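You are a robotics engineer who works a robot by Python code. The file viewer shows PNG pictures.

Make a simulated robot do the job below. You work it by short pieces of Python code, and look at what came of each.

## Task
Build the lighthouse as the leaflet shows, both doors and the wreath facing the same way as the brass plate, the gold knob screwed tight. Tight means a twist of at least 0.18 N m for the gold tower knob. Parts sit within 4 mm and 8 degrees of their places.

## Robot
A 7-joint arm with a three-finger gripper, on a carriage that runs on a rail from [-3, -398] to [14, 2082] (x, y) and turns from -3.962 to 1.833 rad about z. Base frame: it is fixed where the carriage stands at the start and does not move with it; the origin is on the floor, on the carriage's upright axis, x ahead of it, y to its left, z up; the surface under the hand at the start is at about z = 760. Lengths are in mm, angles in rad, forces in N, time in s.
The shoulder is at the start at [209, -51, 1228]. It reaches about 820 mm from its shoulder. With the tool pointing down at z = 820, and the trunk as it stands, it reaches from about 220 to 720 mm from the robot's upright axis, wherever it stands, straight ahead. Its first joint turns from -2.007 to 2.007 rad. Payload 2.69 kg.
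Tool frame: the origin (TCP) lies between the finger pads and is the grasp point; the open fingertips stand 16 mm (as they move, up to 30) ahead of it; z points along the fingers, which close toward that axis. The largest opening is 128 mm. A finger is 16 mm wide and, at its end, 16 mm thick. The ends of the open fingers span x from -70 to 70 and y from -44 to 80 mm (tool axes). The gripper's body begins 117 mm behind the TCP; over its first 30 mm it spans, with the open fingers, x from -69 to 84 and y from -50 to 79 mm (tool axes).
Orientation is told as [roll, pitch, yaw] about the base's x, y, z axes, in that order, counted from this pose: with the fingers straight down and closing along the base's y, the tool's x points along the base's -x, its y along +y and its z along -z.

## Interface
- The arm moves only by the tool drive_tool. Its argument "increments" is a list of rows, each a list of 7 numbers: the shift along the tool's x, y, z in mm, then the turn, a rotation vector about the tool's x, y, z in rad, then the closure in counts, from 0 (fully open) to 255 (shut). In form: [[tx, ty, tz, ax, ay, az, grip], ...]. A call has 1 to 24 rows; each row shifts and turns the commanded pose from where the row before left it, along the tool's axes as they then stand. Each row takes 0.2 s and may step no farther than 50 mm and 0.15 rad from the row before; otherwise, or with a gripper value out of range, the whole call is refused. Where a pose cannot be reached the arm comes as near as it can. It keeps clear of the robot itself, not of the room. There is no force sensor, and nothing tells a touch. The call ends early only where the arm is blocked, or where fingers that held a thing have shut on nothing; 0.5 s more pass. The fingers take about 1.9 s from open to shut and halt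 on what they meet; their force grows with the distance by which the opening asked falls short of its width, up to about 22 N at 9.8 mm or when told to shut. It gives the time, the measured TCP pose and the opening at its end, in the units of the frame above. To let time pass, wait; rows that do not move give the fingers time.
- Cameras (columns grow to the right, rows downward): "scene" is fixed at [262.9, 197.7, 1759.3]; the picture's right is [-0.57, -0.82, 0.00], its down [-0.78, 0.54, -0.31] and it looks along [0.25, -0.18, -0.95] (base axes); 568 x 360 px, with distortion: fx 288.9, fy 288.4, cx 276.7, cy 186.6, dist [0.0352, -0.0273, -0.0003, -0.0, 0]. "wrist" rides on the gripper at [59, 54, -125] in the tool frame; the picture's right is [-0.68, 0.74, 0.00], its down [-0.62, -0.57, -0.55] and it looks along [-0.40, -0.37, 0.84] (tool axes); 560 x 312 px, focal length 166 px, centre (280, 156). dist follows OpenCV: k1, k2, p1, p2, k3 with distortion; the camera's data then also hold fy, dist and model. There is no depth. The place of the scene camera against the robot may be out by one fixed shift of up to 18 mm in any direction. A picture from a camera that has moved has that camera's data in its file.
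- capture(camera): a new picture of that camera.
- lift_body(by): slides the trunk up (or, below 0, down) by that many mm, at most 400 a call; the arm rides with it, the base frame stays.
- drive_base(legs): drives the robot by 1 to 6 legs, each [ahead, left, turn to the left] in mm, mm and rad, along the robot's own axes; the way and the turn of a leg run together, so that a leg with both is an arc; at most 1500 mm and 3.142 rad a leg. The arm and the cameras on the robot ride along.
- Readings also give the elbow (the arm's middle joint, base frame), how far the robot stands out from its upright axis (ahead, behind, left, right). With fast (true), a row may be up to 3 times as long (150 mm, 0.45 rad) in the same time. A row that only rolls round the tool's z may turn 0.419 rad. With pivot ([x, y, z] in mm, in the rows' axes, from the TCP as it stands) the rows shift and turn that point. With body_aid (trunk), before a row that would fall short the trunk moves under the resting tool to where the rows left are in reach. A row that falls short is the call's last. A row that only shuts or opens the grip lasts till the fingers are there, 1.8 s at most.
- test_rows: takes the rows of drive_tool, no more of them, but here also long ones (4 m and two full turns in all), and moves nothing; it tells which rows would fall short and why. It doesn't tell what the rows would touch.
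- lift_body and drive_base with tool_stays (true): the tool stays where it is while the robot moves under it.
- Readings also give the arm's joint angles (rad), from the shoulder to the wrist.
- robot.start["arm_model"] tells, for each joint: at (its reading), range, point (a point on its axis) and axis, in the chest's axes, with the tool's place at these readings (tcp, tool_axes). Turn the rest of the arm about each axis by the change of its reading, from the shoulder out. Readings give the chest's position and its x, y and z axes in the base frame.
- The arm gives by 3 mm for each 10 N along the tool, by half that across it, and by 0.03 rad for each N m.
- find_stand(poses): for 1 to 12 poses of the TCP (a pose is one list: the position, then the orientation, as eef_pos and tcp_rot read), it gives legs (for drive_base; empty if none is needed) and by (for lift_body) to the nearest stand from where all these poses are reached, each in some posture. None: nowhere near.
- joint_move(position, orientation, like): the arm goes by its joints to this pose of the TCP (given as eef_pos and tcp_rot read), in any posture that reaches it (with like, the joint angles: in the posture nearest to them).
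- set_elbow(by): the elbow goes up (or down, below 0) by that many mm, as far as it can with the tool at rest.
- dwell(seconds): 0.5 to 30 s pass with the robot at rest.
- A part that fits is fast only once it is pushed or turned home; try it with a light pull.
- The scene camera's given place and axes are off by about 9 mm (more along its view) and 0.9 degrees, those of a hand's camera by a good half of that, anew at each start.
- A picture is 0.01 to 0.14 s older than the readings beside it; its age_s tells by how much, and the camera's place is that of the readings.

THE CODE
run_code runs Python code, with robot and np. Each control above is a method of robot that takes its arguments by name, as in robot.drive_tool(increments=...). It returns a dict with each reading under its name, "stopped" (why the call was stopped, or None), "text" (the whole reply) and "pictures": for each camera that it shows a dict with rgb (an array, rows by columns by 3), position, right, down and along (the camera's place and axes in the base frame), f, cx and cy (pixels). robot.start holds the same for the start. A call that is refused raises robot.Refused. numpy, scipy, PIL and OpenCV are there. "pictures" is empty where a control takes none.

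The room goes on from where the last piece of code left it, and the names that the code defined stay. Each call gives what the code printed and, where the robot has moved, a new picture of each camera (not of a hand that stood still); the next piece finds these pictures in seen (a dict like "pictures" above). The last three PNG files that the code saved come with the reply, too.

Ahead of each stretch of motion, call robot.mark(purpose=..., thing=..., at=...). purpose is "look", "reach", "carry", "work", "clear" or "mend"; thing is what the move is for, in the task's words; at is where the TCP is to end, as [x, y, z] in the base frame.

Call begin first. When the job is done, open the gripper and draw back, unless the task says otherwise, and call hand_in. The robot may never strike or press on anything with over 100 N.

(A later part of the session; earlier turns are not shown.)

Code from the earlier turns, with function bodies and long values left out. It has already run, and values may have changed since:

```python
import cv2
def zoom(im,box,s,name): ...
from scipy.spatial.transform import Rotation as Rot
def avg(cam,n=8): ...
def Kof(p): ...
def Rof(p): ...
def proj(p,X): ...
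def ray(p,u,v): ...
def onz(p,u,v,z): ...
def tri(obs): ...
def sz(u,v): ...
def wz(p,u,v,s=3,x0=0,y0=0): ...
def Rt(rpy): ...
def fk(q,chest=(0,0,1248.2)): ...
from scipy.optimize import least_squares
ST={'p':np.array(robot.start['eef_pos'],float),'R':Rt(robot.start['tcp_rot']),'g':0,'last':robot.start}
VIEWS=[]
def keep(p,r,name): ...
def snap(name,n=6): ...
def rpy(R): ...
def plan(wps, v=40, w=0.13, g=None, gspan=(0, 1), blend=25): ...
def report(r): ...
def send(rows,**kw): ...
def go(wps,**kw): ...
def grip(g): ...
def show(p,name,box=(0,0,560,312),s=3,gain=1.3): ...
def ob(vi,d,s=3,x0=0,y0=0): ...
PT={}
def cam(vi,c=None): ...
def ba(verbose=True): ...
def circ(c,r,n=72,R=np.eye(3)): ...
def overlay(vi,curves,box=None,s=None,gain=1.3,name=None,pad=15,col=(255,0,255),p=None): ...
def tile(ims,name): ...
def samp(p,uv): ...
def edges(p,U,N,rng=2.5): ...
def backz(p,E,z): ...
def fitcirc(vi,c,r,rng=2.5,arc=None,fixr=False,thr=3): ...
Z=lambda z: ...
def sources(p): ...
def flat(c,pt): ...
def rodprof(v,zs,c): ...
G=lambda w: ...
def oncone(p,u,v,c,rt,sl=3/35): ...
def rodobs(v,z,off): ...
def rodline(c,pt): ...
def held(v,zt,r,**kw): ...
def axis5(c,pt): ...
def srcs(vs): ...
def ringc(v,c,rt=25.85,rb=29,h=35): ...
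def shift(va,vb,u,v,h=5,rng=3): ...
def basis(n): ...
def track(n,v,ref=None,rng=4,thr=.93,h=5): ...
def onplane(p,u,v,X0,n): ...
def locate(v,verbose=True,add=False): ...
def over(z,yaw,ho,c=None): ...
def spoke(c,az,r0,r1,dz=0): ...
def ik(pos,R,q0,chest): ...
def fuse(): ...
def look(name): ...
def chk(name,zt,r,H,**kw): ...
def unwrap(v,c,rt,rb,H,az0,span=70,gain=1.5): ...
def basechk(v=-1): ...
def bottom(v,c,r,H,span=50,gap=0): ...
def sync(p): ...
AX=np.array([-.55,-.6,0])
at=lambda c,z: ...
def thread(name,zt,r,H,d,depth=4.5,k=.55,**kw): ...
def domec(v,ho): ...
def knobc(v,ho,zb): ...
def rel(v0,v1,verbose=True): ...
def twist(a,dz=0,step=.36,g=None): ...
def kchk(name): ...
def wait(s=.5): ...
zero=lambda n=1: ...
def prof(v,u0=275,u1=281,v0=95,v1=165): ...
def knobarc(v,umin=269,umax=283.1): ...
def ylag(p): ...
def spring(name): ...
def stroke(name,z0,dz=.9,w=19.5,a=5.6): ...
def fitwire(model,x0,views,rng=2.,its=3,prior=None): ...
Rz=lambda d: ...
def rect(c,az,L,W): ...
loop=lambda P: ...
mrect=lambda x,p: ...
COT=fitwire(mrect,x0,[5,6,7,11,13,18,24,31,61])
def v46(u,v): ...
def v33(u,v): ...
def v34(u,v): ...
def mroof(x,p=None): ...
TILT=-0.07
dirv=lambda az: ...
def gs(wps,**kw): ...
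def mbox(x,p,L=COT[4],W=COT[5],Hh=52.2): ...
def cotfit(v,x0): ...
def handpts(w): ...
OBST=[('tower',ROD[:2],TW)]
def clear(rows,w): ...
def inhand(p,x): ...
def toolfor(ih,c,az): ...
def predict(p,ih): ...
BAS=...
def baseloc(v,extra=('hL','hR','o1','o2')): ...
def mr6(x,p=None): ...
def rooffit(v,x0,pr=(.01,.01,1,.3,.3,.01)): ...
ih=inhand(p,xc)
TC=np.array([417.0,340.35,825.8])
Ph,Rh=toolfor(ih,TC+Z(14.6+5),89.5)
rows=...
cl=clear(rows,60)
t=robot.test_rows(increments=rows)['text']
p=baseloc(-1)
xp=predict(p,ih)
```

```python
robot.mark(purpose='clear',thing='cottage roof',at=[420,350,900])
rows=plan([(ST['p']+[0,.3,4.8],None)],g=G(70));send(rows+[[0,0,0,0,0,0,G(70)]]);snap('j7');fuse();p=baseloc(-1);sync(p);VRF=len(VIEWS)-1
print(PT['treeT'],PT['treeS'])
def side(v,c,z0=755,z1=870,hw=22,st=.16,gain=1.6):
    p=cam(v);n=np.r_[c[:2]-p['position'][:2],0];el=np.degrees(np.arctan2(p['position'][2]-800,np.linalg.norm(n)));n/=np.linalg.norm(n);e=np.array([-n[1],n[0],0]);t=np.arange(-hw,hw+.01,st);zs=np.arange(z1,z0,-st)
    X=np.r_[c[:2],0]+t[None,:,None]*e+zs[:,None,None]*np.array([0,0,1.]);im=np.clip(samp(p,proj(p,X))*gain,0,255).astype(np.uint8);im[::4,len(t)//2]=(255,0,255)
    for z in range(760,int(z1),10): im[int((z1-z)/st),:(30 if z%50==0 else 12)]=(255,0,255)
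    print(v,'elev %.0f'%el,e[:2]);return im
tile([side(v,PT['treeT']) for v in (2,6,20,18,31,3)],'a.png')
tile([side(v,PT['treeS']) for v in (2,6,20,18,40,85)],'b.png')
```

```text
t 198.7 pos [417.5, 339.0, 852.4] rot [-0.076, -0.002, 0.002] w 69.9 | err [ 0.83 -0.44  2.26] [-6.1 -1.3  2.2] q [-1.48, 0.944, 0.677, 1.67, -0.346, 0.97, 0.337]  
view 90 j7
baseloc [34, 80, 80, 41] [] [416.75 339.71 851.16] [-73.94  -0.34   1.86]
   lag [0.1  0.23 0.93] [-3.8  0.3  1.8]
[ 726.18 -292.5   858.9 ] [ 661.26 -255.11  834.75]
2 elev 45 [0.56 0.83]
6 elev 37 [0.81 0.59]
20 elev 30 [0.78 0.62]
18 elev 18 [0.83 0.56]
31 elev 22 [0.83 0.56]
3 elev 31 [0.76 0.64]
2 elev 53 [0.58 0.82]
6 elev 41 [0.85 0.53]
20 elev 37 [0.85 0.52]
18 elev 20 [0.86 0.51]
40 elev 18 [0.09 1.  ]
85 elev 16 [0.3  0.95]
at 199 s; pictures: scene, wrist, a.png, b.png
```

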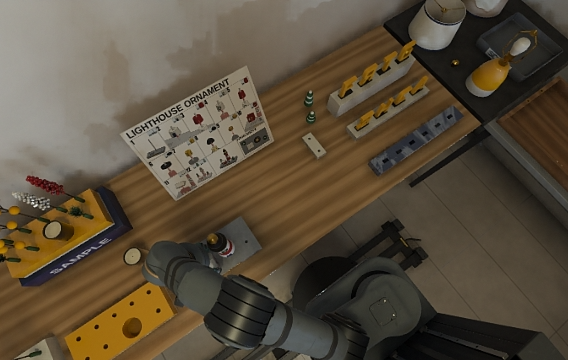

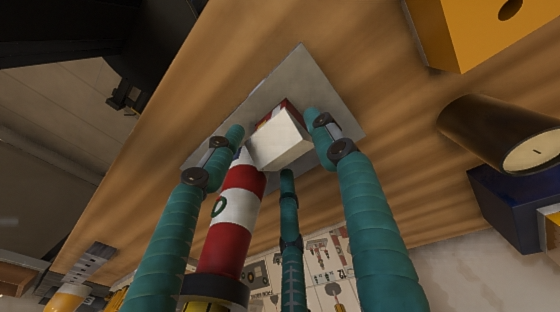

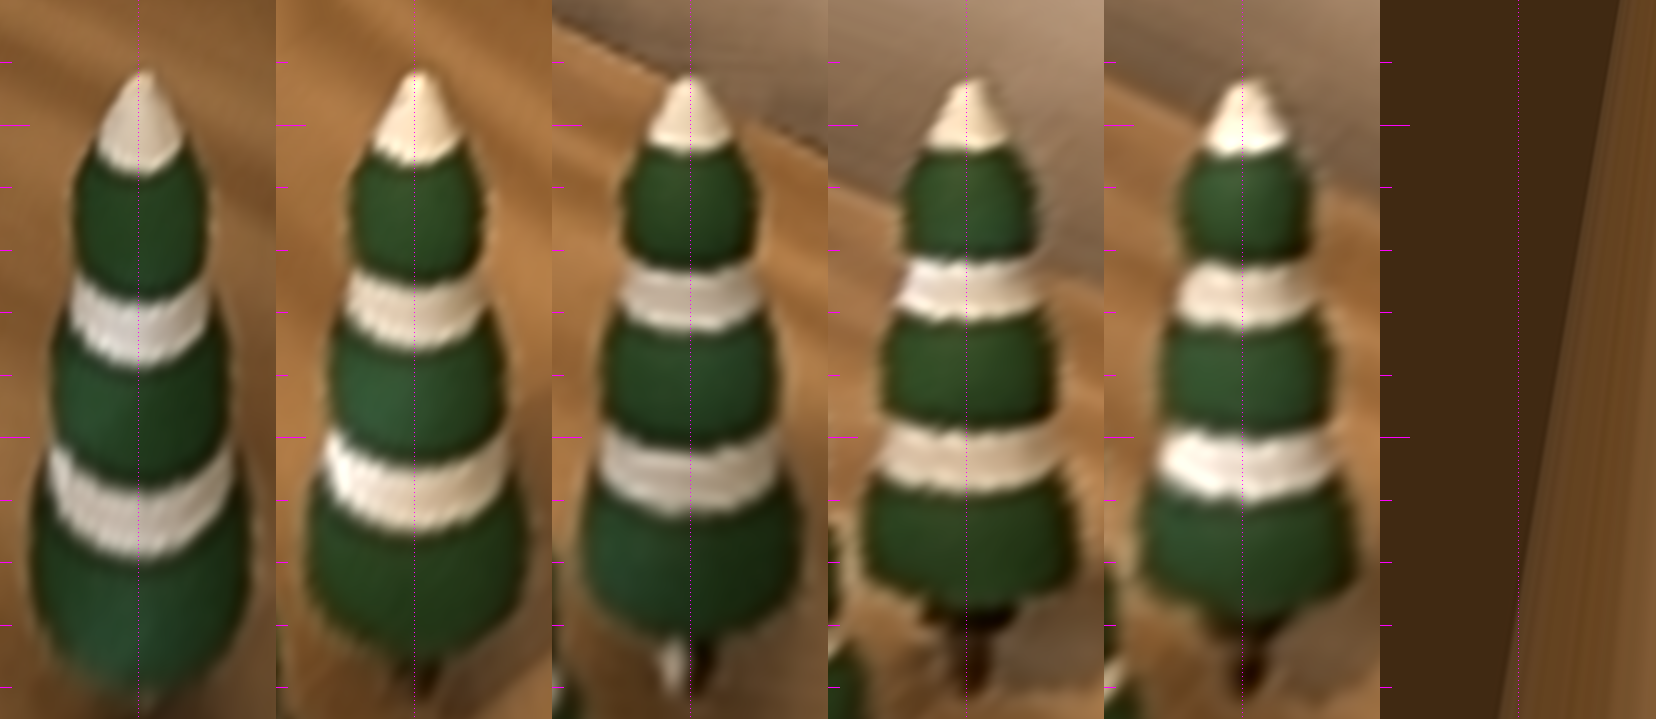

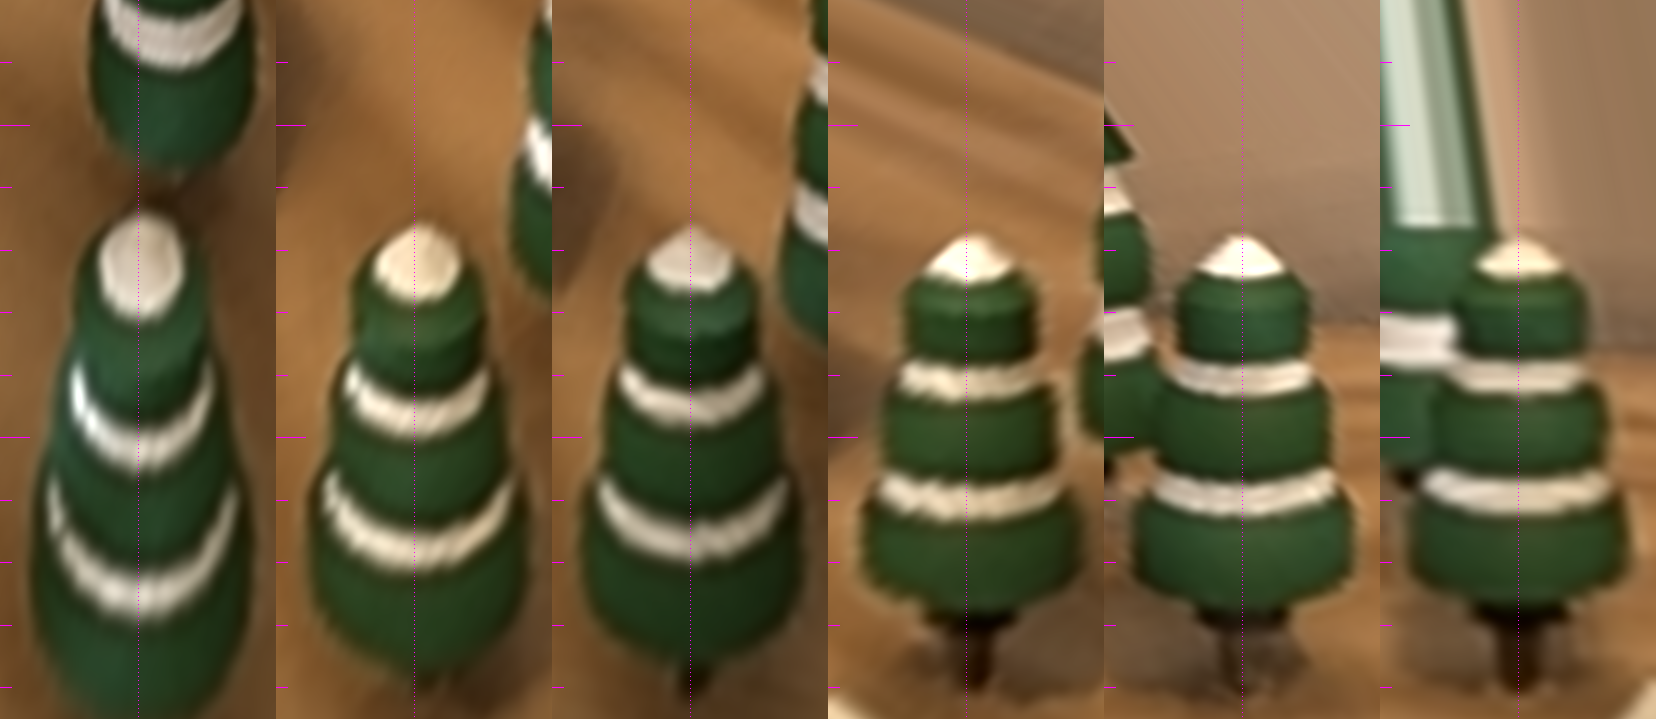

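```python
def leaf(v,a0,a1,b0,b1,st=.2):
    e=PT['lf2']-PT['lf1'];e/=np.linalg.norm(e);X=PT['lf1']+np.arange(a1,a0,-st)[None,:,None]*np.array([.006,1,0])+np.arange(b1,b0,-st)[:,None,None]*e
    p=cam(v);I=samp(p,proj(p,X));return np.clip(I/np.percentile(I,90)*235,0,255).astype(np.uint8)
tile([leaf(11,240,345,0,100),leaf(13,120,345,0,100)],'a.png')
print(PT['hR'],PT['hL']);TS=np.array([661.7,-255.1,760.3]);TT=np.array([726.5,-292.2,760.3])
def clearat(P,R,w):
    s=dict(ST);ST['p'],ST['R']=np.array(P,float),R;o=clear([[0,0,0,0,0,0,0]],w);ST.update(s);return o['tower'][0]
def lean(yaw,az,t): return Rot.from_rotvec(np.cross([0,0,1],dirv(az))*t).as_matrix()@Rt([0,0,yaw])
for yaw in (-.15,0,.1,.2,.3,2.3,2.6):
    R=lean(yaw,252.6,.1);print(yaw,[clearat(at(PT['hR'],832.5+dz)-R@Z(21),R,w) for dz,w in ((0,22),(0,36),(18,22))])
```

```text
[410.92 201.88 786.44] [468.03 381.9  786.45]
-0.15 [5.3, 2.0, 4.8]
0 [7.1, 4.1, 6.5]
0.1 [8.9, 6.1, 8.1]
0.2 [10.1, 8.6, 10.1]
0.3 [10.5, 10.5, 12.4]
2.3 [10.1, 8.8, 10.3]
2.6 [10.3, 10.3, 15.8]
at 199 s; pictures: a.png
```

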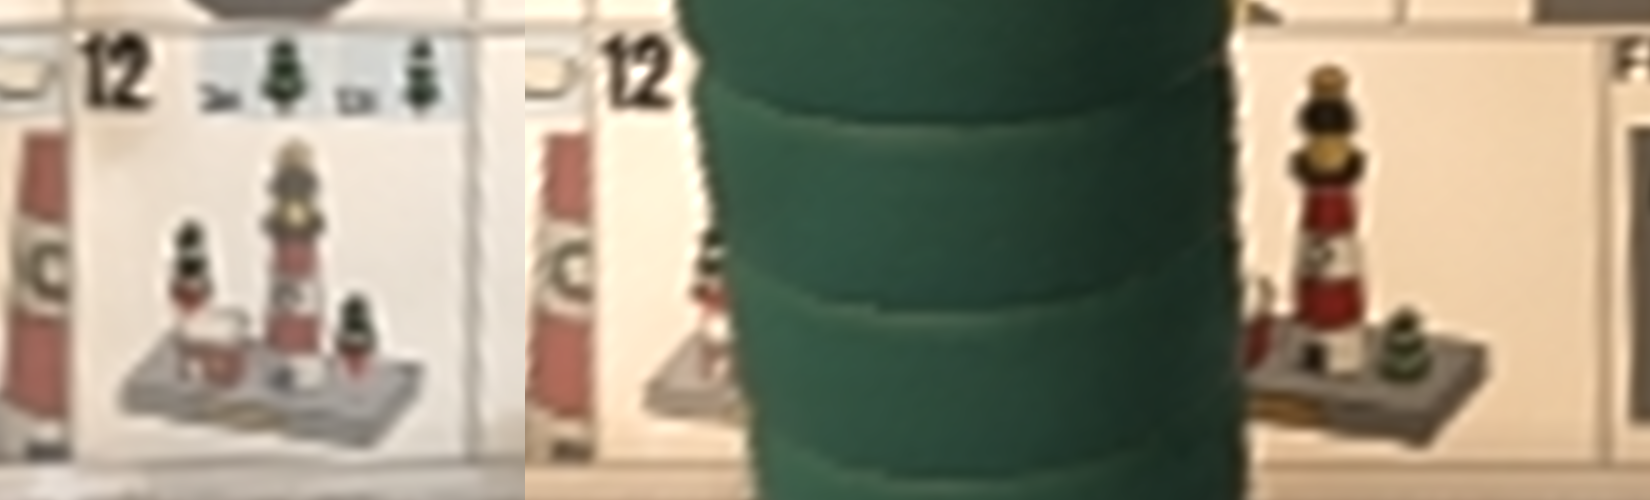

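```python
_hp=handpts
def handpts(w):
    B=[[r*np.cos(t),r*np.sin(t),z,0] for t in np.radians(np.arange(120,181,10)) for r in (62,80) for z in (-120,-140,-160,-185)]
    return np.vstack([_hp(w),B])
def treeprof(c,tall):
    zz,rr=([0,12,12.1,18,18.1,29,42,56,69,81,98],[4,4,7,7,17.5,17.5,14,14,11,11,1]) if tall else ([0,12,12.1,18,18.1,27,35,44,53,63,72],[4,4,7,7,17.5,17.5,14,14,11,11,1])
    return np.array([[c[2]+z,np.interp(z,zz,rr)] for z in np.arange(0,zz[-1]+.1,1)])
OBST[1:]=[('tall',TT[:2],treeprof(TT,1)),('short',TS[:2],treeprof(TS,0))]
for yaw in (2.4,2.6,2.8):
    R=lean(yaw,252.6,.1);print(yaw,[clearat(at(PT['hR'],832.5+dz)-R@Z(21),R,w) for dz,w in ((0,22),(0,36),(18,22))])
RPS=lean(2.65,252.6,.1);RGS=Rz(-np.degrees(1.15))@RPS;GS=at(TS,818)-RGS@(Z(20)+AX);print(GS,rpy(RGS))
rows=plan([(ST['p']+[2,6,52],None),((500,380,912),[TILT,0,0]),((585,315,912),[TILT,0,.1]),((595,150,915),[-.03,0,.5]),(GS+[-10,50,85],RGS),(GS+Z(75),RGS),(GS+Z(40),RGS)],v=38,blend=18,g=G(48),gspan=(.3,.8))
print(len(rows),clear(rows[:6],70),clear(rows,60),robot.test_rows(increments=rows[:23]+[[*map(float,RGS.T@Z(-40)),0,0,0,150]])['text'])
for n,a in dict(Efront=[wz(cam(26),712,800),wz(cam(39),765,897)],Efront2=[wz(cam(26),795,768),wz(cam(40),0,0)][:1]).items():
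    if len(a)>1: print(n,tri(a))
print('rear rack corner',tri([wz(cam(1),657,515),wz(cam(2),126,125)]),'front rack',tri([wz(cam(1),660,347),wz(cam(13),260,525)]))
```

```text
2.4 [10.5, 10.5, 12.6]
2.6 [10.3, 10.3, 15.8]
2.8 [10.1, 10.1, 15.7]
[ 659.08 -255.84  837.83] [-0.1  -0.02  1.5 ]
25 {'tower': (9.5, 0), 'tall': (618.4, 5), 'short': (573.2, 5), 'leaflet': (137.2, 5)} {'tower': (9.5, 0), 'tall': (32.9, 24), 'short': (31.7, 24), 'leaflet': (66.7, 19)} every row is in reach
Efront (array([ 476.68, -404.11,  887.79]), [array([-31. ,   1.4]), array([26.9, -3.1])])
rear rack corner (array([ 677.02, -346.71,  844.64]), [array([-0.,  0.]), array([ 0.1, -0. ])]) front rack (array([ 557.66, -345.18,  785.98]), [array([-0.1, -0.2]), array([0.2, 0.3])])
at 199 s; pictures: scene, wrist
```

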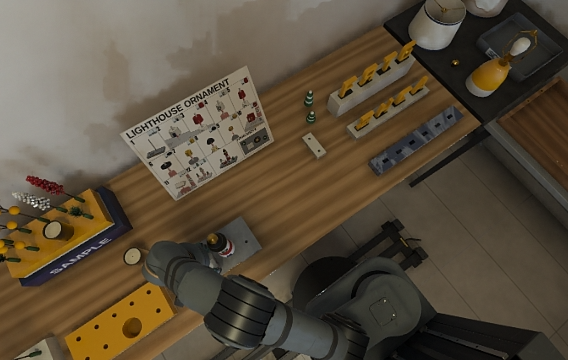

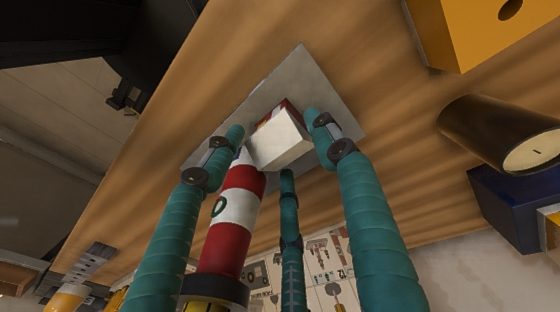

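```python
robot.mark(purpose='reach',thing='short tree',at=GS.round().tolist())
rows=plan([(ST['p']+[2,8,54],None),((500,382,912),[TILT,0,0]),((583,315,912),[TILT,0,.1]),((595,150,915),[-.03,0,.5]),(GS+[-10,50,85],RGS),(GS+Z(75),RGS),(GS+Z(40),RGS)],v=43,w=.14,blend=18,g=G(46),gspan=(.3,.8))
cl=clear(rows,66);print(len(rows),cl)
send(rows+[[0,0,0,0,0,0,G(46)]]);p=look('k1')
def treec(c,tall,R=np.eye(3)):
    T=([(18,17.5),(29,17.5),(56,14),(81,10.8),(98,.5)] if tall else [(18,17.5),(27,17.5),(44,14),(63,10.8),(72,.5)]);return [circ(np.array(c)+R@Z(z),r,R=R) for z,r in T]
tile([overlay(-1,treec(TS,0),gain=1.6,s=9),overlay(-1,treec(TT,1),gain=1.6,s=6)],'a.png')
S2=avg('scene',6);sc=dict(cam('s'),rgbf=S2['rgbf']);Hp=handpts(46)
tile([overlay('s',[circ(p['tp']+p['tR']@Z(z),50,R=p['tR']) for z in (-117,-180)]+[np.array([p['tp']+p['tR']@np.array([r*np.cos(t),r*np.sin(t),-180]) for r in (50,72)]) for t in np.radians([120,150,180])],p=sc,gain=2.2,s=8,pad=20)],'b.png')
```

```text
22 {'tower': (9.9, 0), 'tall': (31.7, 21), 'short': (33.6, 21), 'leaflet': (64.9, 17)}
t 203.7 pos [659.5, -253.9, 878.3] rot [-0.1, -0.017, 1.502] w 46.5 | err [0.42 1.94 0.47] [-1.8 -1.6  1.1] q [0.021, 0.527, 0.96, 0.963, -0.312, 1.344, -2.456]  
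view 91 k1
loc 91 4 rms px 0.16 tcp [ 659.79 -254.6   877.03] rpy [ -98.03  -15.35 1501.56] sd [0.25 0.27 0.33 1.53 1.52 1.32]
   lag [ 0.46  0.97 -0.67] [-3.2  0.2  0.2]
view -1 box (253, 84, 309, 150) s 9 size (504, 594)
view -1 box (194, 99, 260, 174) s 6 size (396, 450)
view s box (284, 38, 362, 120) s 8 size (624, 656)
at 204 s; pictures: scene, wrist, a.png, b.png
```

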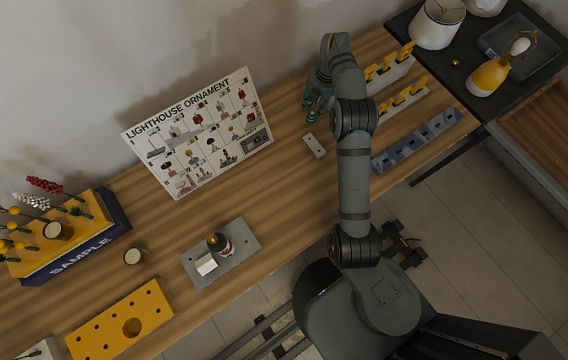

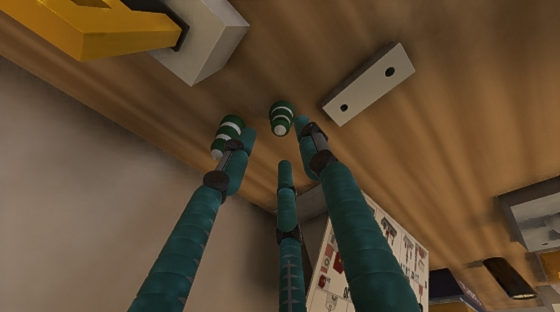

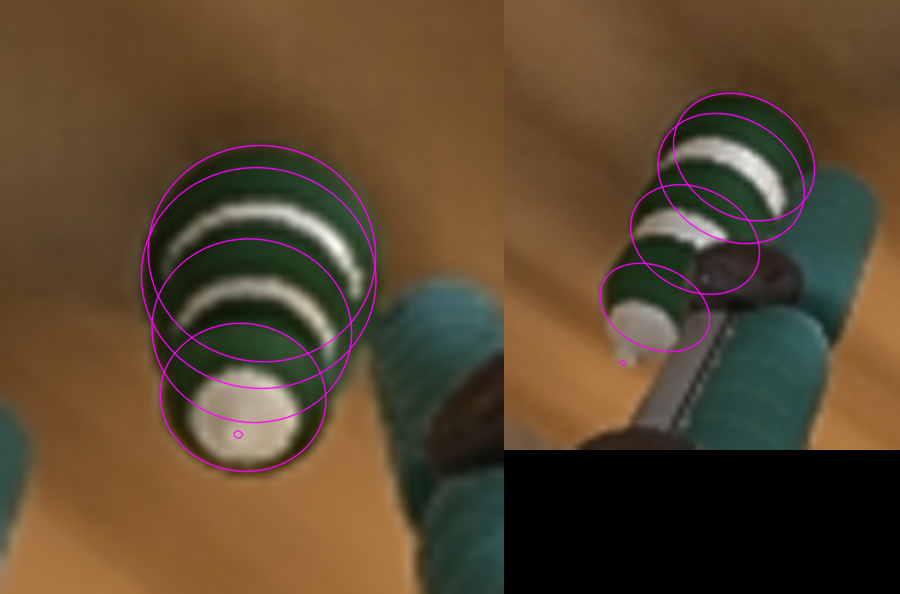

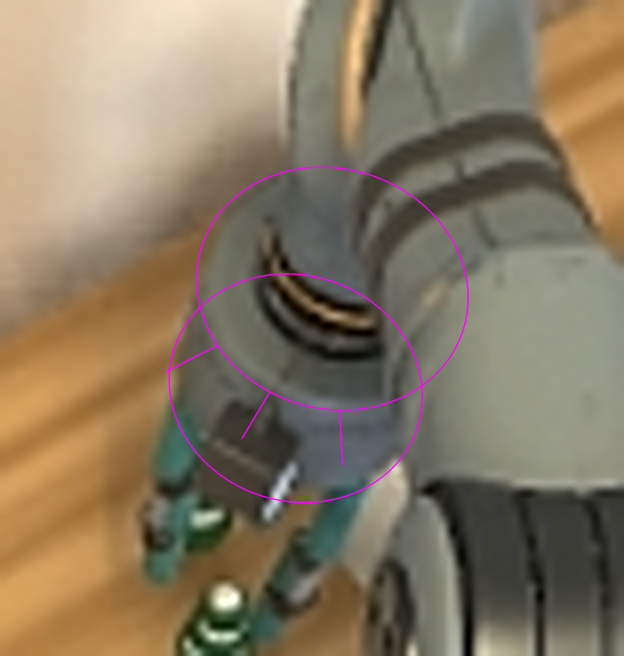

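```python
def treefit(v,x0,tall,prior=(.01,.01,2,1,1),show_=None):
    # x: foot xyz, lean about base x,y (deg); fits the white bands' edges and the outline facing the camera
    p=cam(v);x=np.array(x0,float);T=TM[tall]
    az=np.degrees(np.arctan2(*(p['position']-x[:3])[1::-1]))
    def pts(x,z,r,a): R=Rot.from_rotvec(np.radians([x[3],x[4],0])).as_matrix();return x[:3]+np.c_[r*np.cos(a),r*np.sin(a),z+0*a]@R.T
    for it in range(4):
        D=[]
        for z,r,a0,a1 in T:
            a=np.radians(az+np.arange(a0,a1+.1,6));U=proj(p,pts(x,z,r,a));t=proj(p,pts(x,z,r,a+.01))-U;N=np.c_[t[:,1],-t[:,0]];N/=np.linalg.norm(N,axis=1)[:,None];E,g=edges(p,U,N,1.6 if it==0 else 1.1);ok=g>4;D.append((z,r,a[ok],E[ok],N[ok]))
        s=least_squares(lambda x:np.concatenate([((proj(p,pts(x,z,r,a))-E)*N).sum(1) for z,r,a,E,N in D if len(a)]+[(x-x0)*prior]),x,loss='cauchy',f_scale=.3);x=s.x
    print('tree',x,[round(float(np.median(((proj(p,pts(x,z,r,a))-E)*N).sum(1))),2) for z,r,a,E,N in D if len(a)])
    return x,[pts(x,z,r,np.radians(az+np.arange(a0,a1+.1,6))) for z,r,a0,a1 in T]
TM={0:[(18,17.5,-70,70),(66.5,7,-180,175),(63,10.8,130,230)],1:[(18,17.5,-70,70),(87,7,-110,110)]}
GS=at(TS,818.7)-RGS@(Z(20)+AX)
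gs([(GS,RGS)],v=18,g=G(38));p=look('k2')
xt,cv=treefit(-1,np.r_[TS,0,0],0);print('off axis',p['tR'].T@(at(xt,818.7)-p['tp'])-AX);overlay(-1,cv,gain=1.8,name='a.png',pad=22);
```

```text
t 204.9 pos [658.8, -255.3, 839.8] rot [-0.098, -0.017, 1.502] w 40.1 | err [-0.28  0.54  1.27] [-1.6  0.4  1.1] q [-0.003, 0.562, 1.023, 1.0, -0.265, 1.223, -2.431]  
view 92 k2
loc 92 3 rms px 0.16 tcp [ 659.07 -255.95  838.52] rpy [ -97.19  -15.17 1501.33] sd [0.22 0.28 0.35 1.55 1.58 1.37]
   lag [-0.02 -0.09 -0.07] [-3.1  1.1  0.4]
tree [ 661.78 -254.69  758.34   -1.23    1.46] [0.0, -0.0, -0.21]
off axis [-0.59 -0.08 20.  ]
view -1 box (245, 91, 316, 178) s 8 size (568, 696)
at 205 s; pictures: scene, wrist, a.png
```

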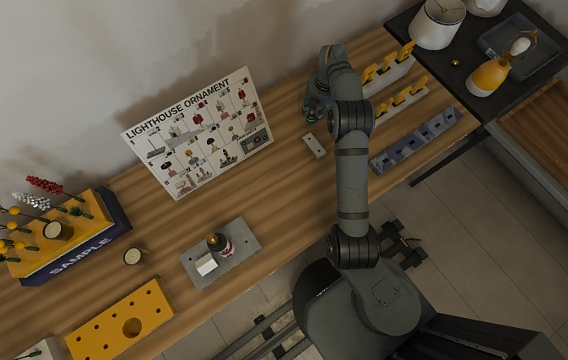

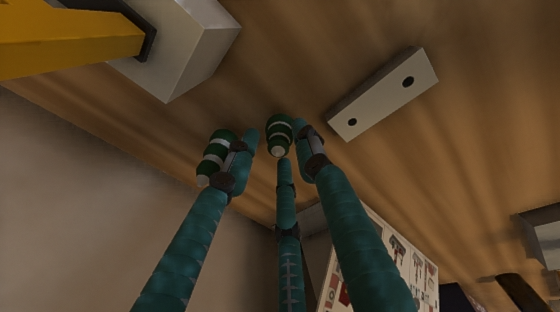

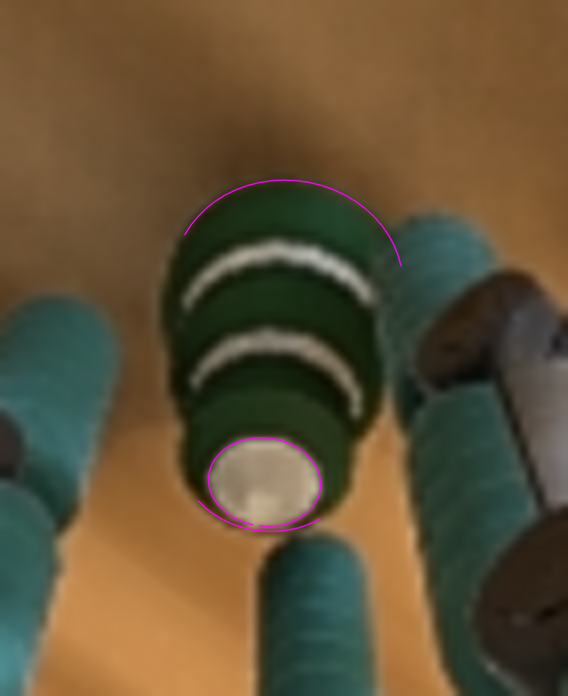

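```python
VT=len(VIEWS)-1
def treemove(v0,v1,foot,R0_,tall,zg):
    # rigid change of the tree in the tool frame between two views; zg: height of the grip
    p=cam(v0);toC=p['position']-foot;toC[2]=0;toC/=np.linalg.norm(toC);sd=np.array([-toC[1],toC[0],0])
    F=[(67.5,0,5),(50,12,4),(32,15.5,4)] if not tall else [(89,0,5),(67,12,4),(41,15.5,4)]
    X=[foot+R0_@(Z(z)+r*toC) for z,r,h in F];U=[]
    for x,(z,r,h) in zip(X,F):
        u=proj(p,x);w=9;A=VIEWS[v0]['rgbf'].mean(2);B=VIEWS[v1]['rgbf'].mean(2);st=.125;hh=7 if r==0 else h
        g=lambda a,b:[(q+o).astype(np.float32) for q,o in zip(np.meshgrid(np.arange(-a,a+.01,st),np.arange(-b,b+.01,st)),u)]
        M=cv2.matchTemplate(cv2.remap(B,*g(w+4,hh+4),cv2.INTER_CUBIC),cv2.remap(A,*g(w,hh),cv2.INTER_CUBIC),cv2.TM_CCOEFF_NORMED);j,i=np.unravel_index(M.argmax(),M.shape);d=np.array([i,j])*st-4;U.append(u+d);print('  shift',z,d,round(float(M.max()),2))
    c=foot+R0_@Z(zg)
    s=least_squares(lambda x:np.r_[(proj(p,c+x[:3]+(np.array(X)-c)@Rot.from_rotvec(np.radians([x[3],x[4],0])).as_matrix().T)-U).ravel(),x[2]*1.],np.zeros(5));x=s.x
    Q=Rot.from_rotvec(np.radians([x[3],x[4],0])).as_matrix();f=c+x[:3]+Q@(foot-c);print('  moved',x,'foot',f-foot)
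    return p['tR'].T@(f-p['tp']),p['tR'].T@Q@R0_
xt,_=treefit(VT,np.r_[TS,0,0],0,prior=(.01,.01,30,30,30));FS=(at(xt,760.3)+TS)/2
grip(G(16.5));p=look('k3');ih=treemove(VT,-1,FS,np.eye(3),0,58)
tile([overlay(v,[],gain=1.8,box=(245,95,315,175),s=8) for v in (VT,-1)],'a.png')
```

```text
tree [ 662.09 -254.38  760.3    -0.      0.  ] [0.31, -0.11, -0.11]
t 205.7 pos [658.9, -255.3, 839.8] rot [-0.1, -0.017, 1.505] w 22.7 | err [-0.19  0.56  1.21] [-1.5 -1.8  4. ] q [-0.003, 0.564, 1.023, 1.002, -0.265, 1.223, -2.431]  
view 93 k3
loc 93 3 rms px 0.14 tcp [ 658.94 -255.75  838.74] rpy [ -97.6   -15.54 1502.09] sd [0.22 0.28 0.35 1.55 1.58 1.39]
   lag [-0.15  0.09  0.08] [-2.5  0.6  1.1]
  shift 67.5 [-1.75  0.62] 0.93
  shift 50 [-2.12  0.62] 0.82
  shift 32 [-1.38  0.62] 0.98
  moved [ 1.85 -0.79 -0.    0.14  0.32] foot [ 1.52 -0.66 -0.  ]
view 92 box (245, 95, 315, 175) s 8 size (560, 640)
view -1 box (245, 95, 315, 175) s 8 size (560, 640)
at 206 s; pictures: scene, wrist, a.png
```

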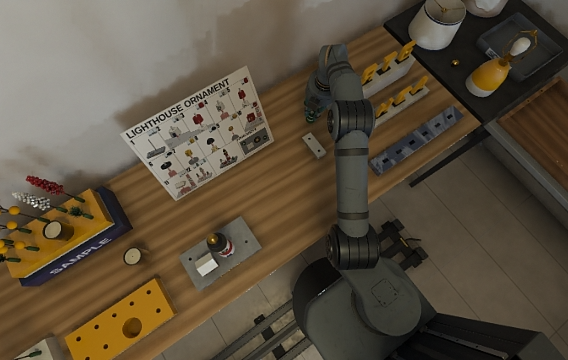

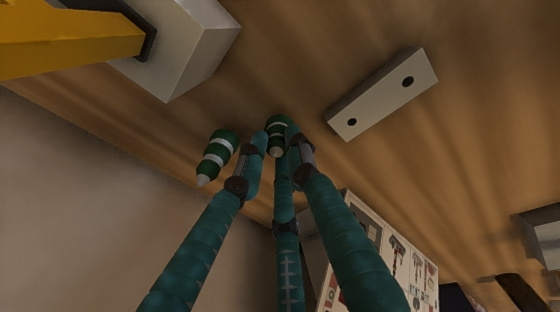

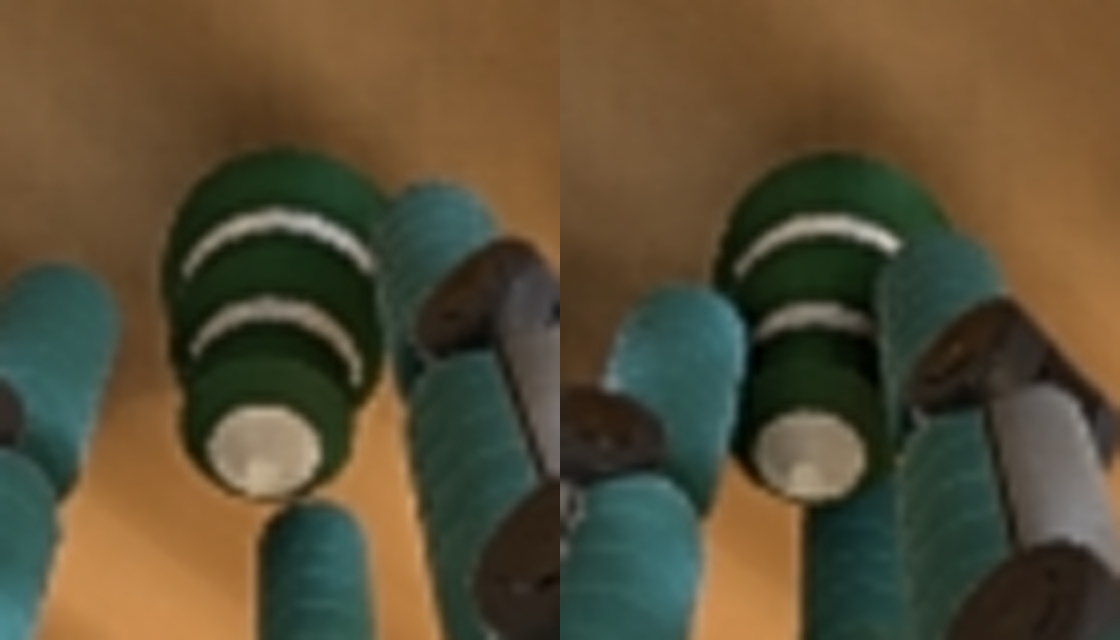

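```python
OBST[1:]=[('tall',TT[:2],treeprof(TT,1))];VT2=len(VIEWS)-1
hs=[fitcirc(v,PT['hR'],4.7) for v in (11,13,24,25,33,34,77,86)];print([(c[0][:2].round(1),c[1]) for c in hs])
HR=at(np.median([c[0] for c in hs],0),786.5)
Ph=HR+Z(6)-RPS@ih[0];print(HR,Ph)
robot.mark(purpose='carry',thing='short tree',at=(Ph-Z(18)).round().tolist())
rows=plan([(ST['p']+[-4,3,55],None),((440,110,900),RPS),(Ph+[-2,-9,22],RPS),(Ph+[0,-.7,3],RPS)],v=34,blend=18)
cl=clear(rows,23);t=robot.test_rows(increments=rows)['text'];print(len(rows),cl,t)
if cl['tower'][0]>9 and 'every row' in t:
    d=RPS.T@np.array([0,.7,-3.]);send(rows+[[*map(float,d),0,0,0,ST['g']]]+zero());snap('k4');fuse();p=baseloc(-1,('hL',));sync(p)
    ih2=treemove(VT,-1,FS,np.eye(3),0,58);f=p['tp']+p['tR']@ih2[0];print('foot-hole',f-HR,'axis',p['tR']@ih2[1][:,2])
    overlay(-1,treec(f,0,p['tR']@ih2[1])+loop(rect(at(BAS,786.5),*BAS[2:]))+[circ(HR,4.7)],gain=1.4,name='a.png',box=(200,50,370,190),s=7)
```

```text
[(array([411.4, 201.3]), np.float64(4.56)), (array([411.2, 201.5]), np.float64(4.39)), (array([411.4, 201.6]), np.float64(4.43)), (array([411.5, 201.7]), np.float64(4.33)), (array([410.9, 200.8]), np.float64(4.39)), (array([411.5, 202.1]), np.float64(4.51)), (array([411.3, 201.7]), np.float64(4.37)), (array([411.4, 201.8]), np.float64(4.43))]
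[411.39 201.63 786.5 ] [410.32 197.23 870.71]
19 {'tower': (19.6, 18), 'tall': (38.4, 0), 'leaflet': (112.7, 5)} every row is in reach
t 210.0 pos [409.9, 197.8, 870.8] rot [-0.097, -0.021, 2.653] w 22.7 | err [-0.42  0.57  0.09] [0.  2.7 2.1] q [-0.888, 0.688, 0.248, 2.388, 0.059, 0.541, -2.763]  
view 94 k4
baseloc [80, 27, 33, 80] [] [409.91 198.32 871.29] [ -98.21  -18.57 2652.67]
   lag [-0.33  0.96  0.49] [-0.1 -0.1  1.6]
  shift 67.5 [-1.38  0.38] 0.79
  shift 50 [-2.    0.62] 0.78
  shift 32 [-1.5   0.62] 0.95
  moved [ 1.6  -0.71 -0.01 -0.05 -0.7 ] foot [ 2.3  -0.76 -0.  ]
foot-hole [0.01 1.76 6.58] axis [-0.   -0.01  1.  ]
view -1 box (200, 50, 370, 190) s 7 size (1190, 980)
at 210 s; pictures: scene, wrist, a.png
```

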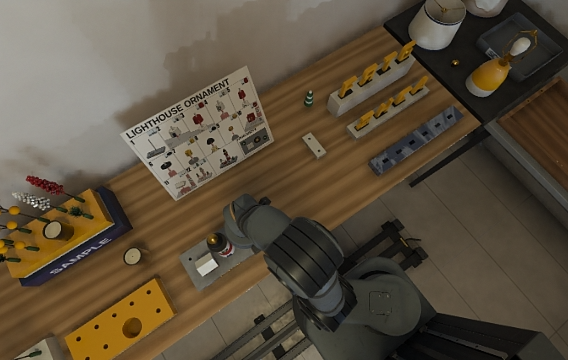

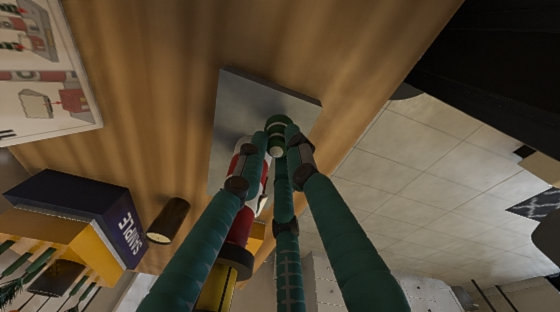

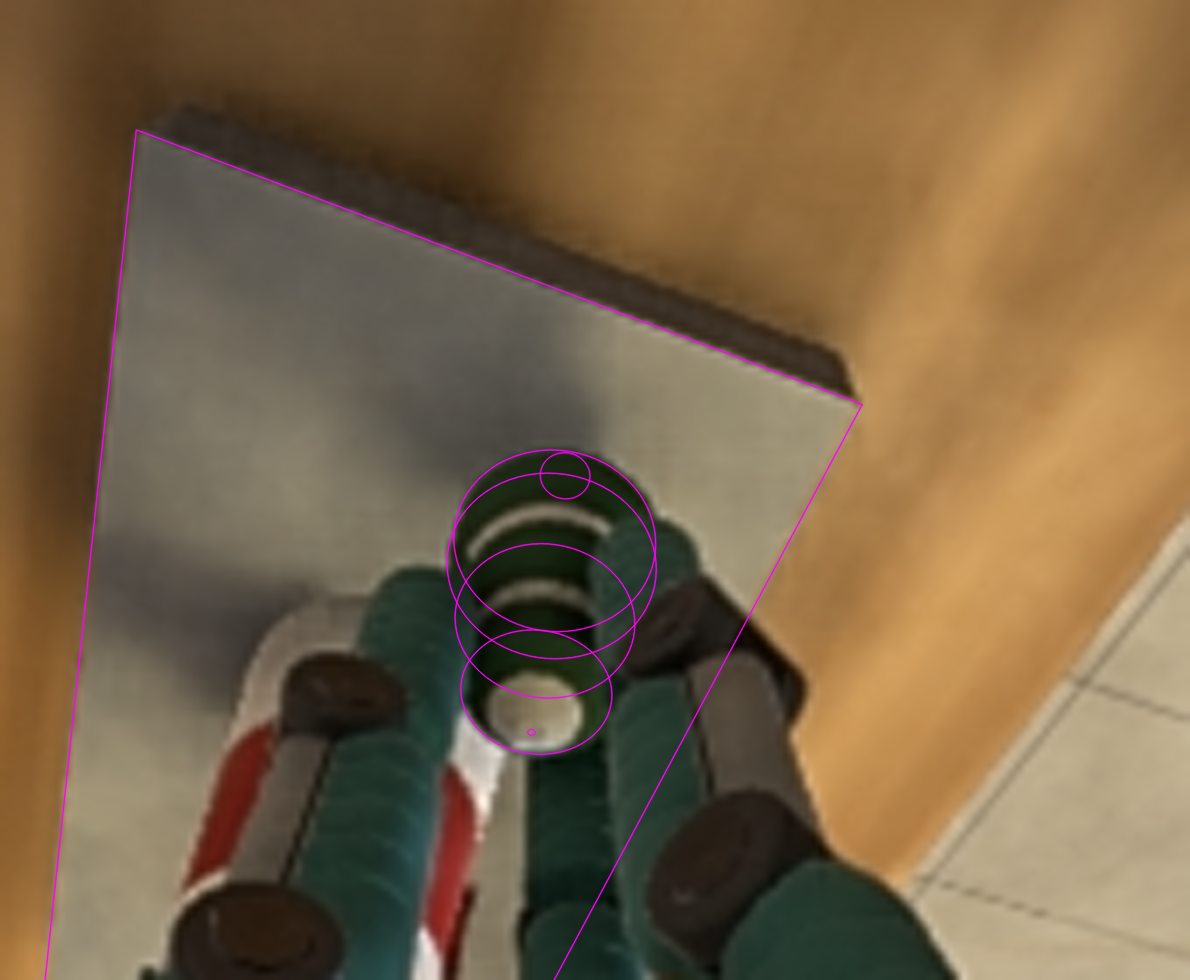

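```python
VT3=len(VIEWS)-1;ihm=((ih[0]+ih2[0])/2,ih[1])
def tchk(name,H_,ref):
    snap(name);fuse();p=baseloc(-1,());f=p['tp']+p['tR']@ihm[0];print('foot-hole',f-H_,'lag',p['tp']-ST['p'],[shift(ref,-1,*u,4)[0] for u in TU]);return p,f-H_
TU=[(276,152),(277,134),(278,123)]
gs([(ST['p']+[.1,-1.0,-4],None)],v=4);p,d=tchk('k5',HR,VT3)
```

```text
t 210.9 pos [409.9, 195.4, 869.1] rot [-0.097, -0.019, 2.653] w 22.7 | err [-0.44 -0.97  2.3 ] [-1.   0.9  2. ] q [-0.883, 0.689, 0.258, 2.395, 0.073, 0.522, -2.775]  
view 95 k5
baseloc [80, 24, 31, 80] [] [410.93 196.23 868.28] [ -98.49  -18.37 2652.88]
foot-hole [ 0.84 -0.66  3.57] lag [ 0.58 -0.14  1.48] [array([ 0.  , -0.02]), array([-0.,  0.]), array([-0.01,  0.  ])]
at 211 s; pictures: scene, wrist
```

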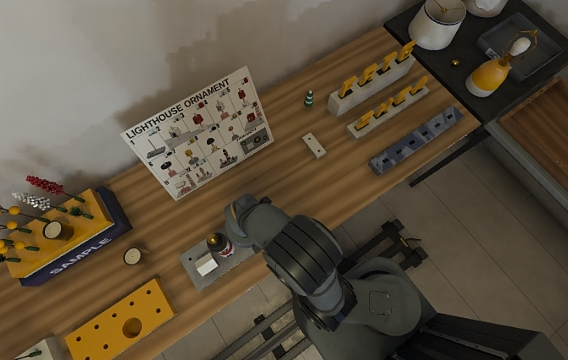

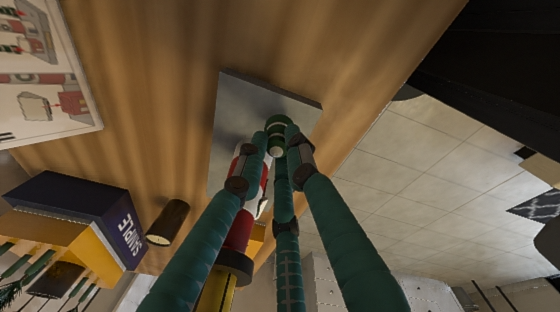

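```python
gs([(ST['p']+[-.5,.4,-1],None),(ST['p']+[-.5,.4,-5.8],None)],v=3,blend=.5);p,d=tchk('k6',HR,VT3)
```

```text
t 212.4 pos [409.7, 195.9, 860.1] rot [-0.097, -0.021, 2.653] w 22.1 | err [-0.14 -0.87 -0.9 ] [-0.1  2.6  2. ] q [-0.885, 0.691, 0.283, 2.407, 0.101, 0.48, -2.782]  
view 96 k6
baseloc [80, 24, 23, 80] [] [410.17 196.17 860.42] [ -97.57  -19.66 2652.97]
foot-hole [-0.04 -0.73 -4.29] lag [ 0.33 -0.6  -0.58] [array([ 0.83, -0.84]), array([ 0.43, -0.17]), array([-0.06,  0.05])]
at 212 s; pictures: scene, wrist
```

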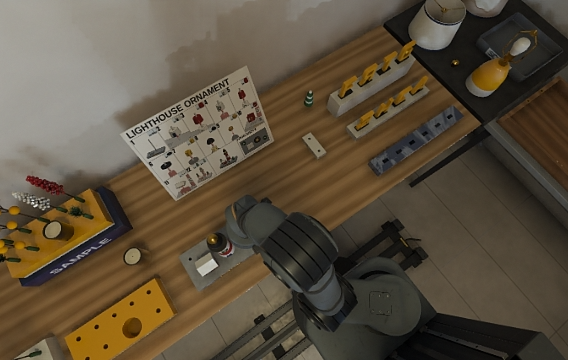

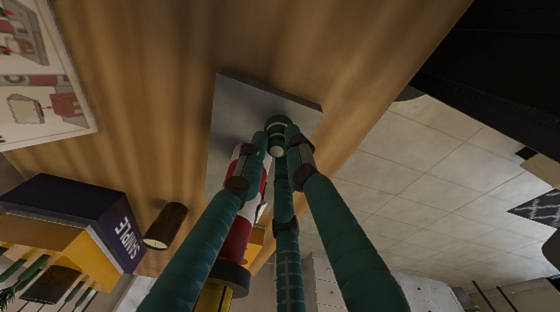

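```python
robot.mark(purpose='work',thing='short tree',at=[410,198,852])
gs([(ST['p']+[.3,1.1,-3],None),(ST['p']+[.4,1.3,-11],None)],v=4,blend=.5);p,d=tchk('k7',HR,VT3)
tile([overlay(v,[],gain=1.8,box=(245,95,315,175),s=7) for v in (VT3,-2,-1)],'a.png')
```

```text
t 213.7 pos [409.8, 195.3, 853.3] rot [-0.101, -0.018, 2.655] w 22.1 | err [-0.44 -2.77  3.3 ] [ 2.1 -1.9  3.9] q [-0.887, 0.691, 0.311, 2.414, 0.138, 0.438, -2.798]  
view 97 k7
baseloc [80, 20, 22, 80] [] [410.77 197.41 853.29] [-102.26  -17.68 2654.18]
foot-hole [  0.86   0.76 -11.4 ] lag [ 0.52 -0.66  3.29] [array([ 0.88, -1.06]), array([ 0.53, -0.16]), array([ 0.09, -0.02])]
view 94 box (245, 95, 315, 175) s 7 size (490, 560)
view -2 box (245, 95, 315, 175) s 7 size (490, 560)
view -1 box (245, 95, 315, 175) s 7 size (490, 560)
at 214 s; pictures: scene, wrist, a.png
```

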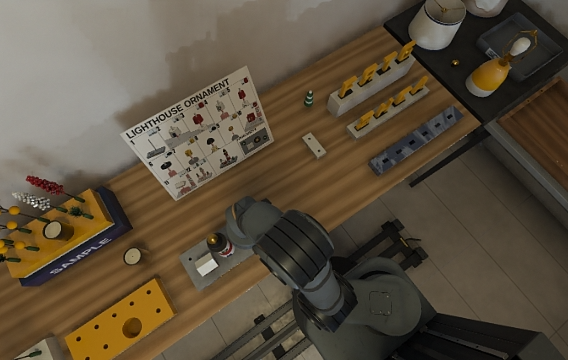

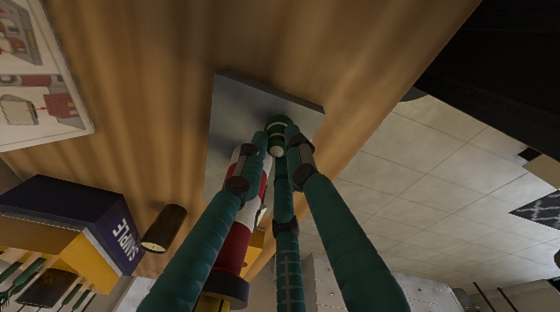

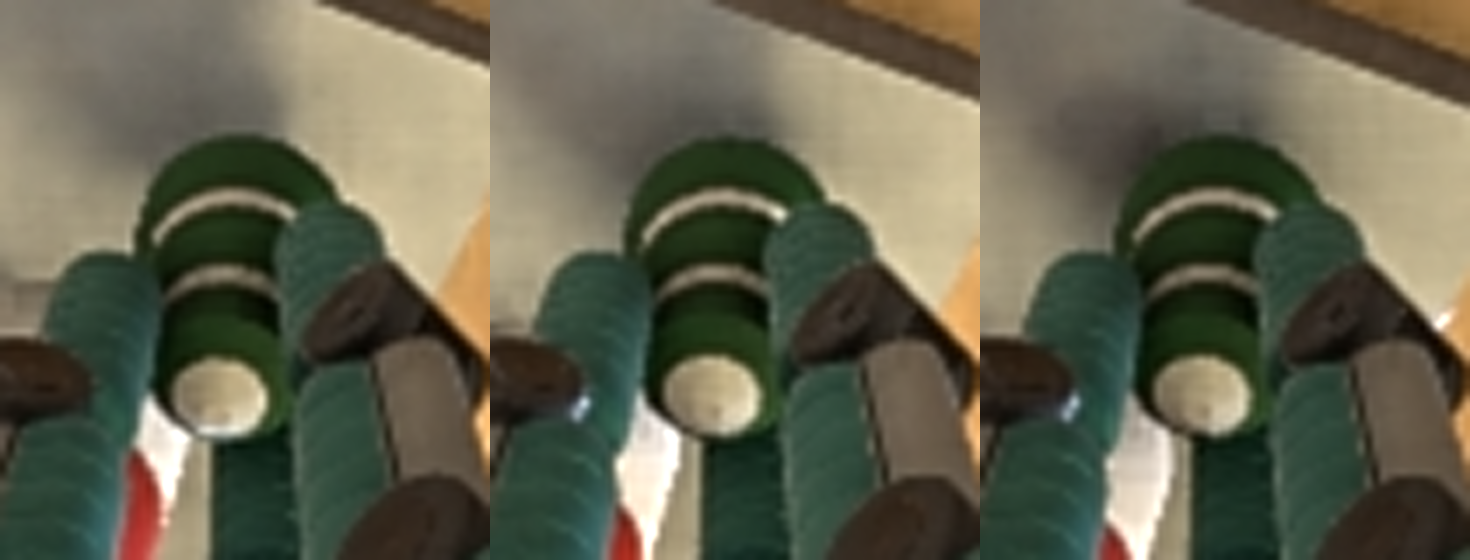

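```python
robot.mark(purpose='clear',thing='short tree',at=[410,185,905])
rows=plan([(ST['p']+[0,-.3,3.3],None)],g=G(40));send(rows+[[0,0,0,0,0,0,G(40)]]);snap('k8');fuse();p=baseloc(-1,());sync(p)
treefit(-1,np.r_[HR-Z(11.7),0,0],0,prior=(.01,.01,30,30,30))
print('back edge',onz(*wz(cam(7),350,603),760.3),PT['lf2'])
OBST[2:]=[('short',HR[:2],treeprof(HR-Z(12),0))]
robot.mark(purpose='reach',thing='tall tree',at=[726,-292,828])
rows=plan([(ST['p']+[-1,-5,52],None),((440,110,920),[-.05,0,2.2]),((620,30,925),.5)],v=38,w=.14,blend=15,g=G(52),gspan=(.3,.8))
cl=clear(rows,42);t=robot.test_rows(increments=rows)['text'];print(len(rows),cl,t)
print(robot.find_stand(poses=[[726.5,-292,828,0,0,.5],[726.5,-292,905,0,0,.5]])['text'])
if cl['tower'][0]>8.5 and 'every row' in t: send(rows);p=look('l0')
```

```text
t 214.4 pos [409.8, 195.2, 853.3] rot [-0.101, -0.019, 2.654] w 40.2 | err [-0.44 -2.57 -0.  ] [ 2.5 -1.   2.9] q [-0.885, 0.691, 0.309, 2.416, 0.138, 0.436, -2.798]  
view 98 k8
baseloc [80, 28, 13, 65] [] [410.82 197.18 853.63] [-102.02  -17.64 2653.47]
   lag [ 0.52 -0.5   0.26] [ 2.5 -2.4  2.2]
tree [411.1  203.19 774.8   -0.    -0.  ] [0.43, -0.17, -0.02]
back edge [ 876.34 -381.19  760.3 ] [ 825.36  -93.34 1024.44]
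19 {'tower': (13.8, 0), 'tall': (308.4, 18), 'short': (8.3, 0), 'leaflet': (82.1, 18)} every row is in reach
legs: None
by: None
t 218.4 pos [619.6, 29.2, 924.7] rot [0.004, 0.003, 0.499] w 51.7 | err [-0.4 -0.8 -0.3] [ 2.1  4.5 -1. ] q [-0.567, 0.695, 0.674, 1.332, -0.38, 1.349, -1.009]  
view 99 l0
loc 99 7 rms px 0.33 tcp [620.08  30.56 923.76] rpy [  3.73   5.98 505.09] sd [0.34 0.29 0.31 1.19 1.45 1.27]
   lag [ 0.    0.42 -0.95] [0.4 6.  4.6]
at 218 s; pictures: scene, wrist
```

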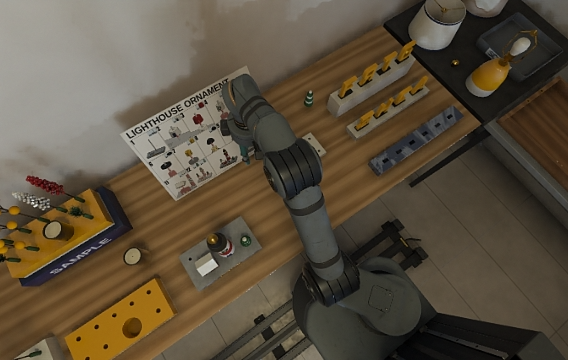

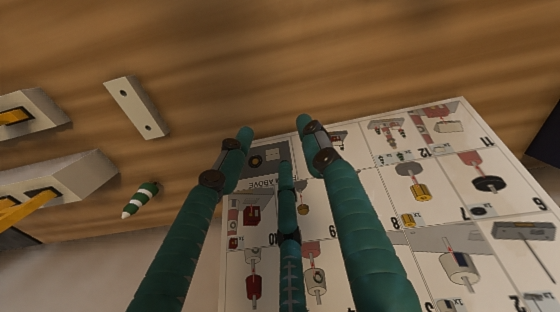

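```python
for t in (0,.03,.06):
    R=lean(.5,180,t);Pg=np.array([729,-12,808.])-R@Z(20)
    rows=plan([(Pg+Z(75),R),(Pg,R)],blend=1);print(t,robot.test_rows(increments=rows)['text'])
    for dz in (0,75): print('   ',*ik(Pg+Z(dz),R,np.array(ST['last']['joint angles']),ST['last']['chest position']))
print(ST['last']['text'])
```

```text
0 every row is in reach
    [-0.18  0.26  1.21  0.63 -0.45  1.55 -1.03] 0.033424072998480166
    [-0.04  0.08  1.17  0.4  -0.62  1.91 -1.15] 0.14718248768659203
0.03 every row is in reach
    [-0.25  0.34  1.16  0.74 -0.41  1.43 -1.01] 0.020223174641508464
    [-0.15  0.23  1.08  0.6  -0.52  1.72 -1.1 ] 0.04126923574284817
0.06 every row is in reach
    [-0.3   0.42  1.13  0.83 -0.37  1.33 -1.  ] 0.013304977297337687
    [-0.22  0.32  1.02  0.72 -0.47  1.6  -1.07] 0.02417264621544042
clock: 218.4
eef_pos: [619.6, 29.2, 924.7]
tcp_rot: [0.004, 0.003, 0.499]
grip_width: 51.7
joint angles: [-0.567, 0.695, 0.674, 1.332, -0.38, 1.349, -1.009]
elbow: [397.2, 58.0, 1270.2]
joints allow a turn about the tool's z of: [4.189, -2.094]
trunk travel left (down, up): [-685.0, 305.0]
robot x, y, heading: [1.0, 0.0, -0.003]
stands out: [689.0, 218.0, 2292.0, 609.0]
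chest position: [0.7, 0.3, 1069.2]
chest axes: [[1.0, 0.0, 0.0], [0.0, 1.0, 0.0001], [0.0, -0.0001, 1.0]]
at 218 s; pictures: scene, wrist
```

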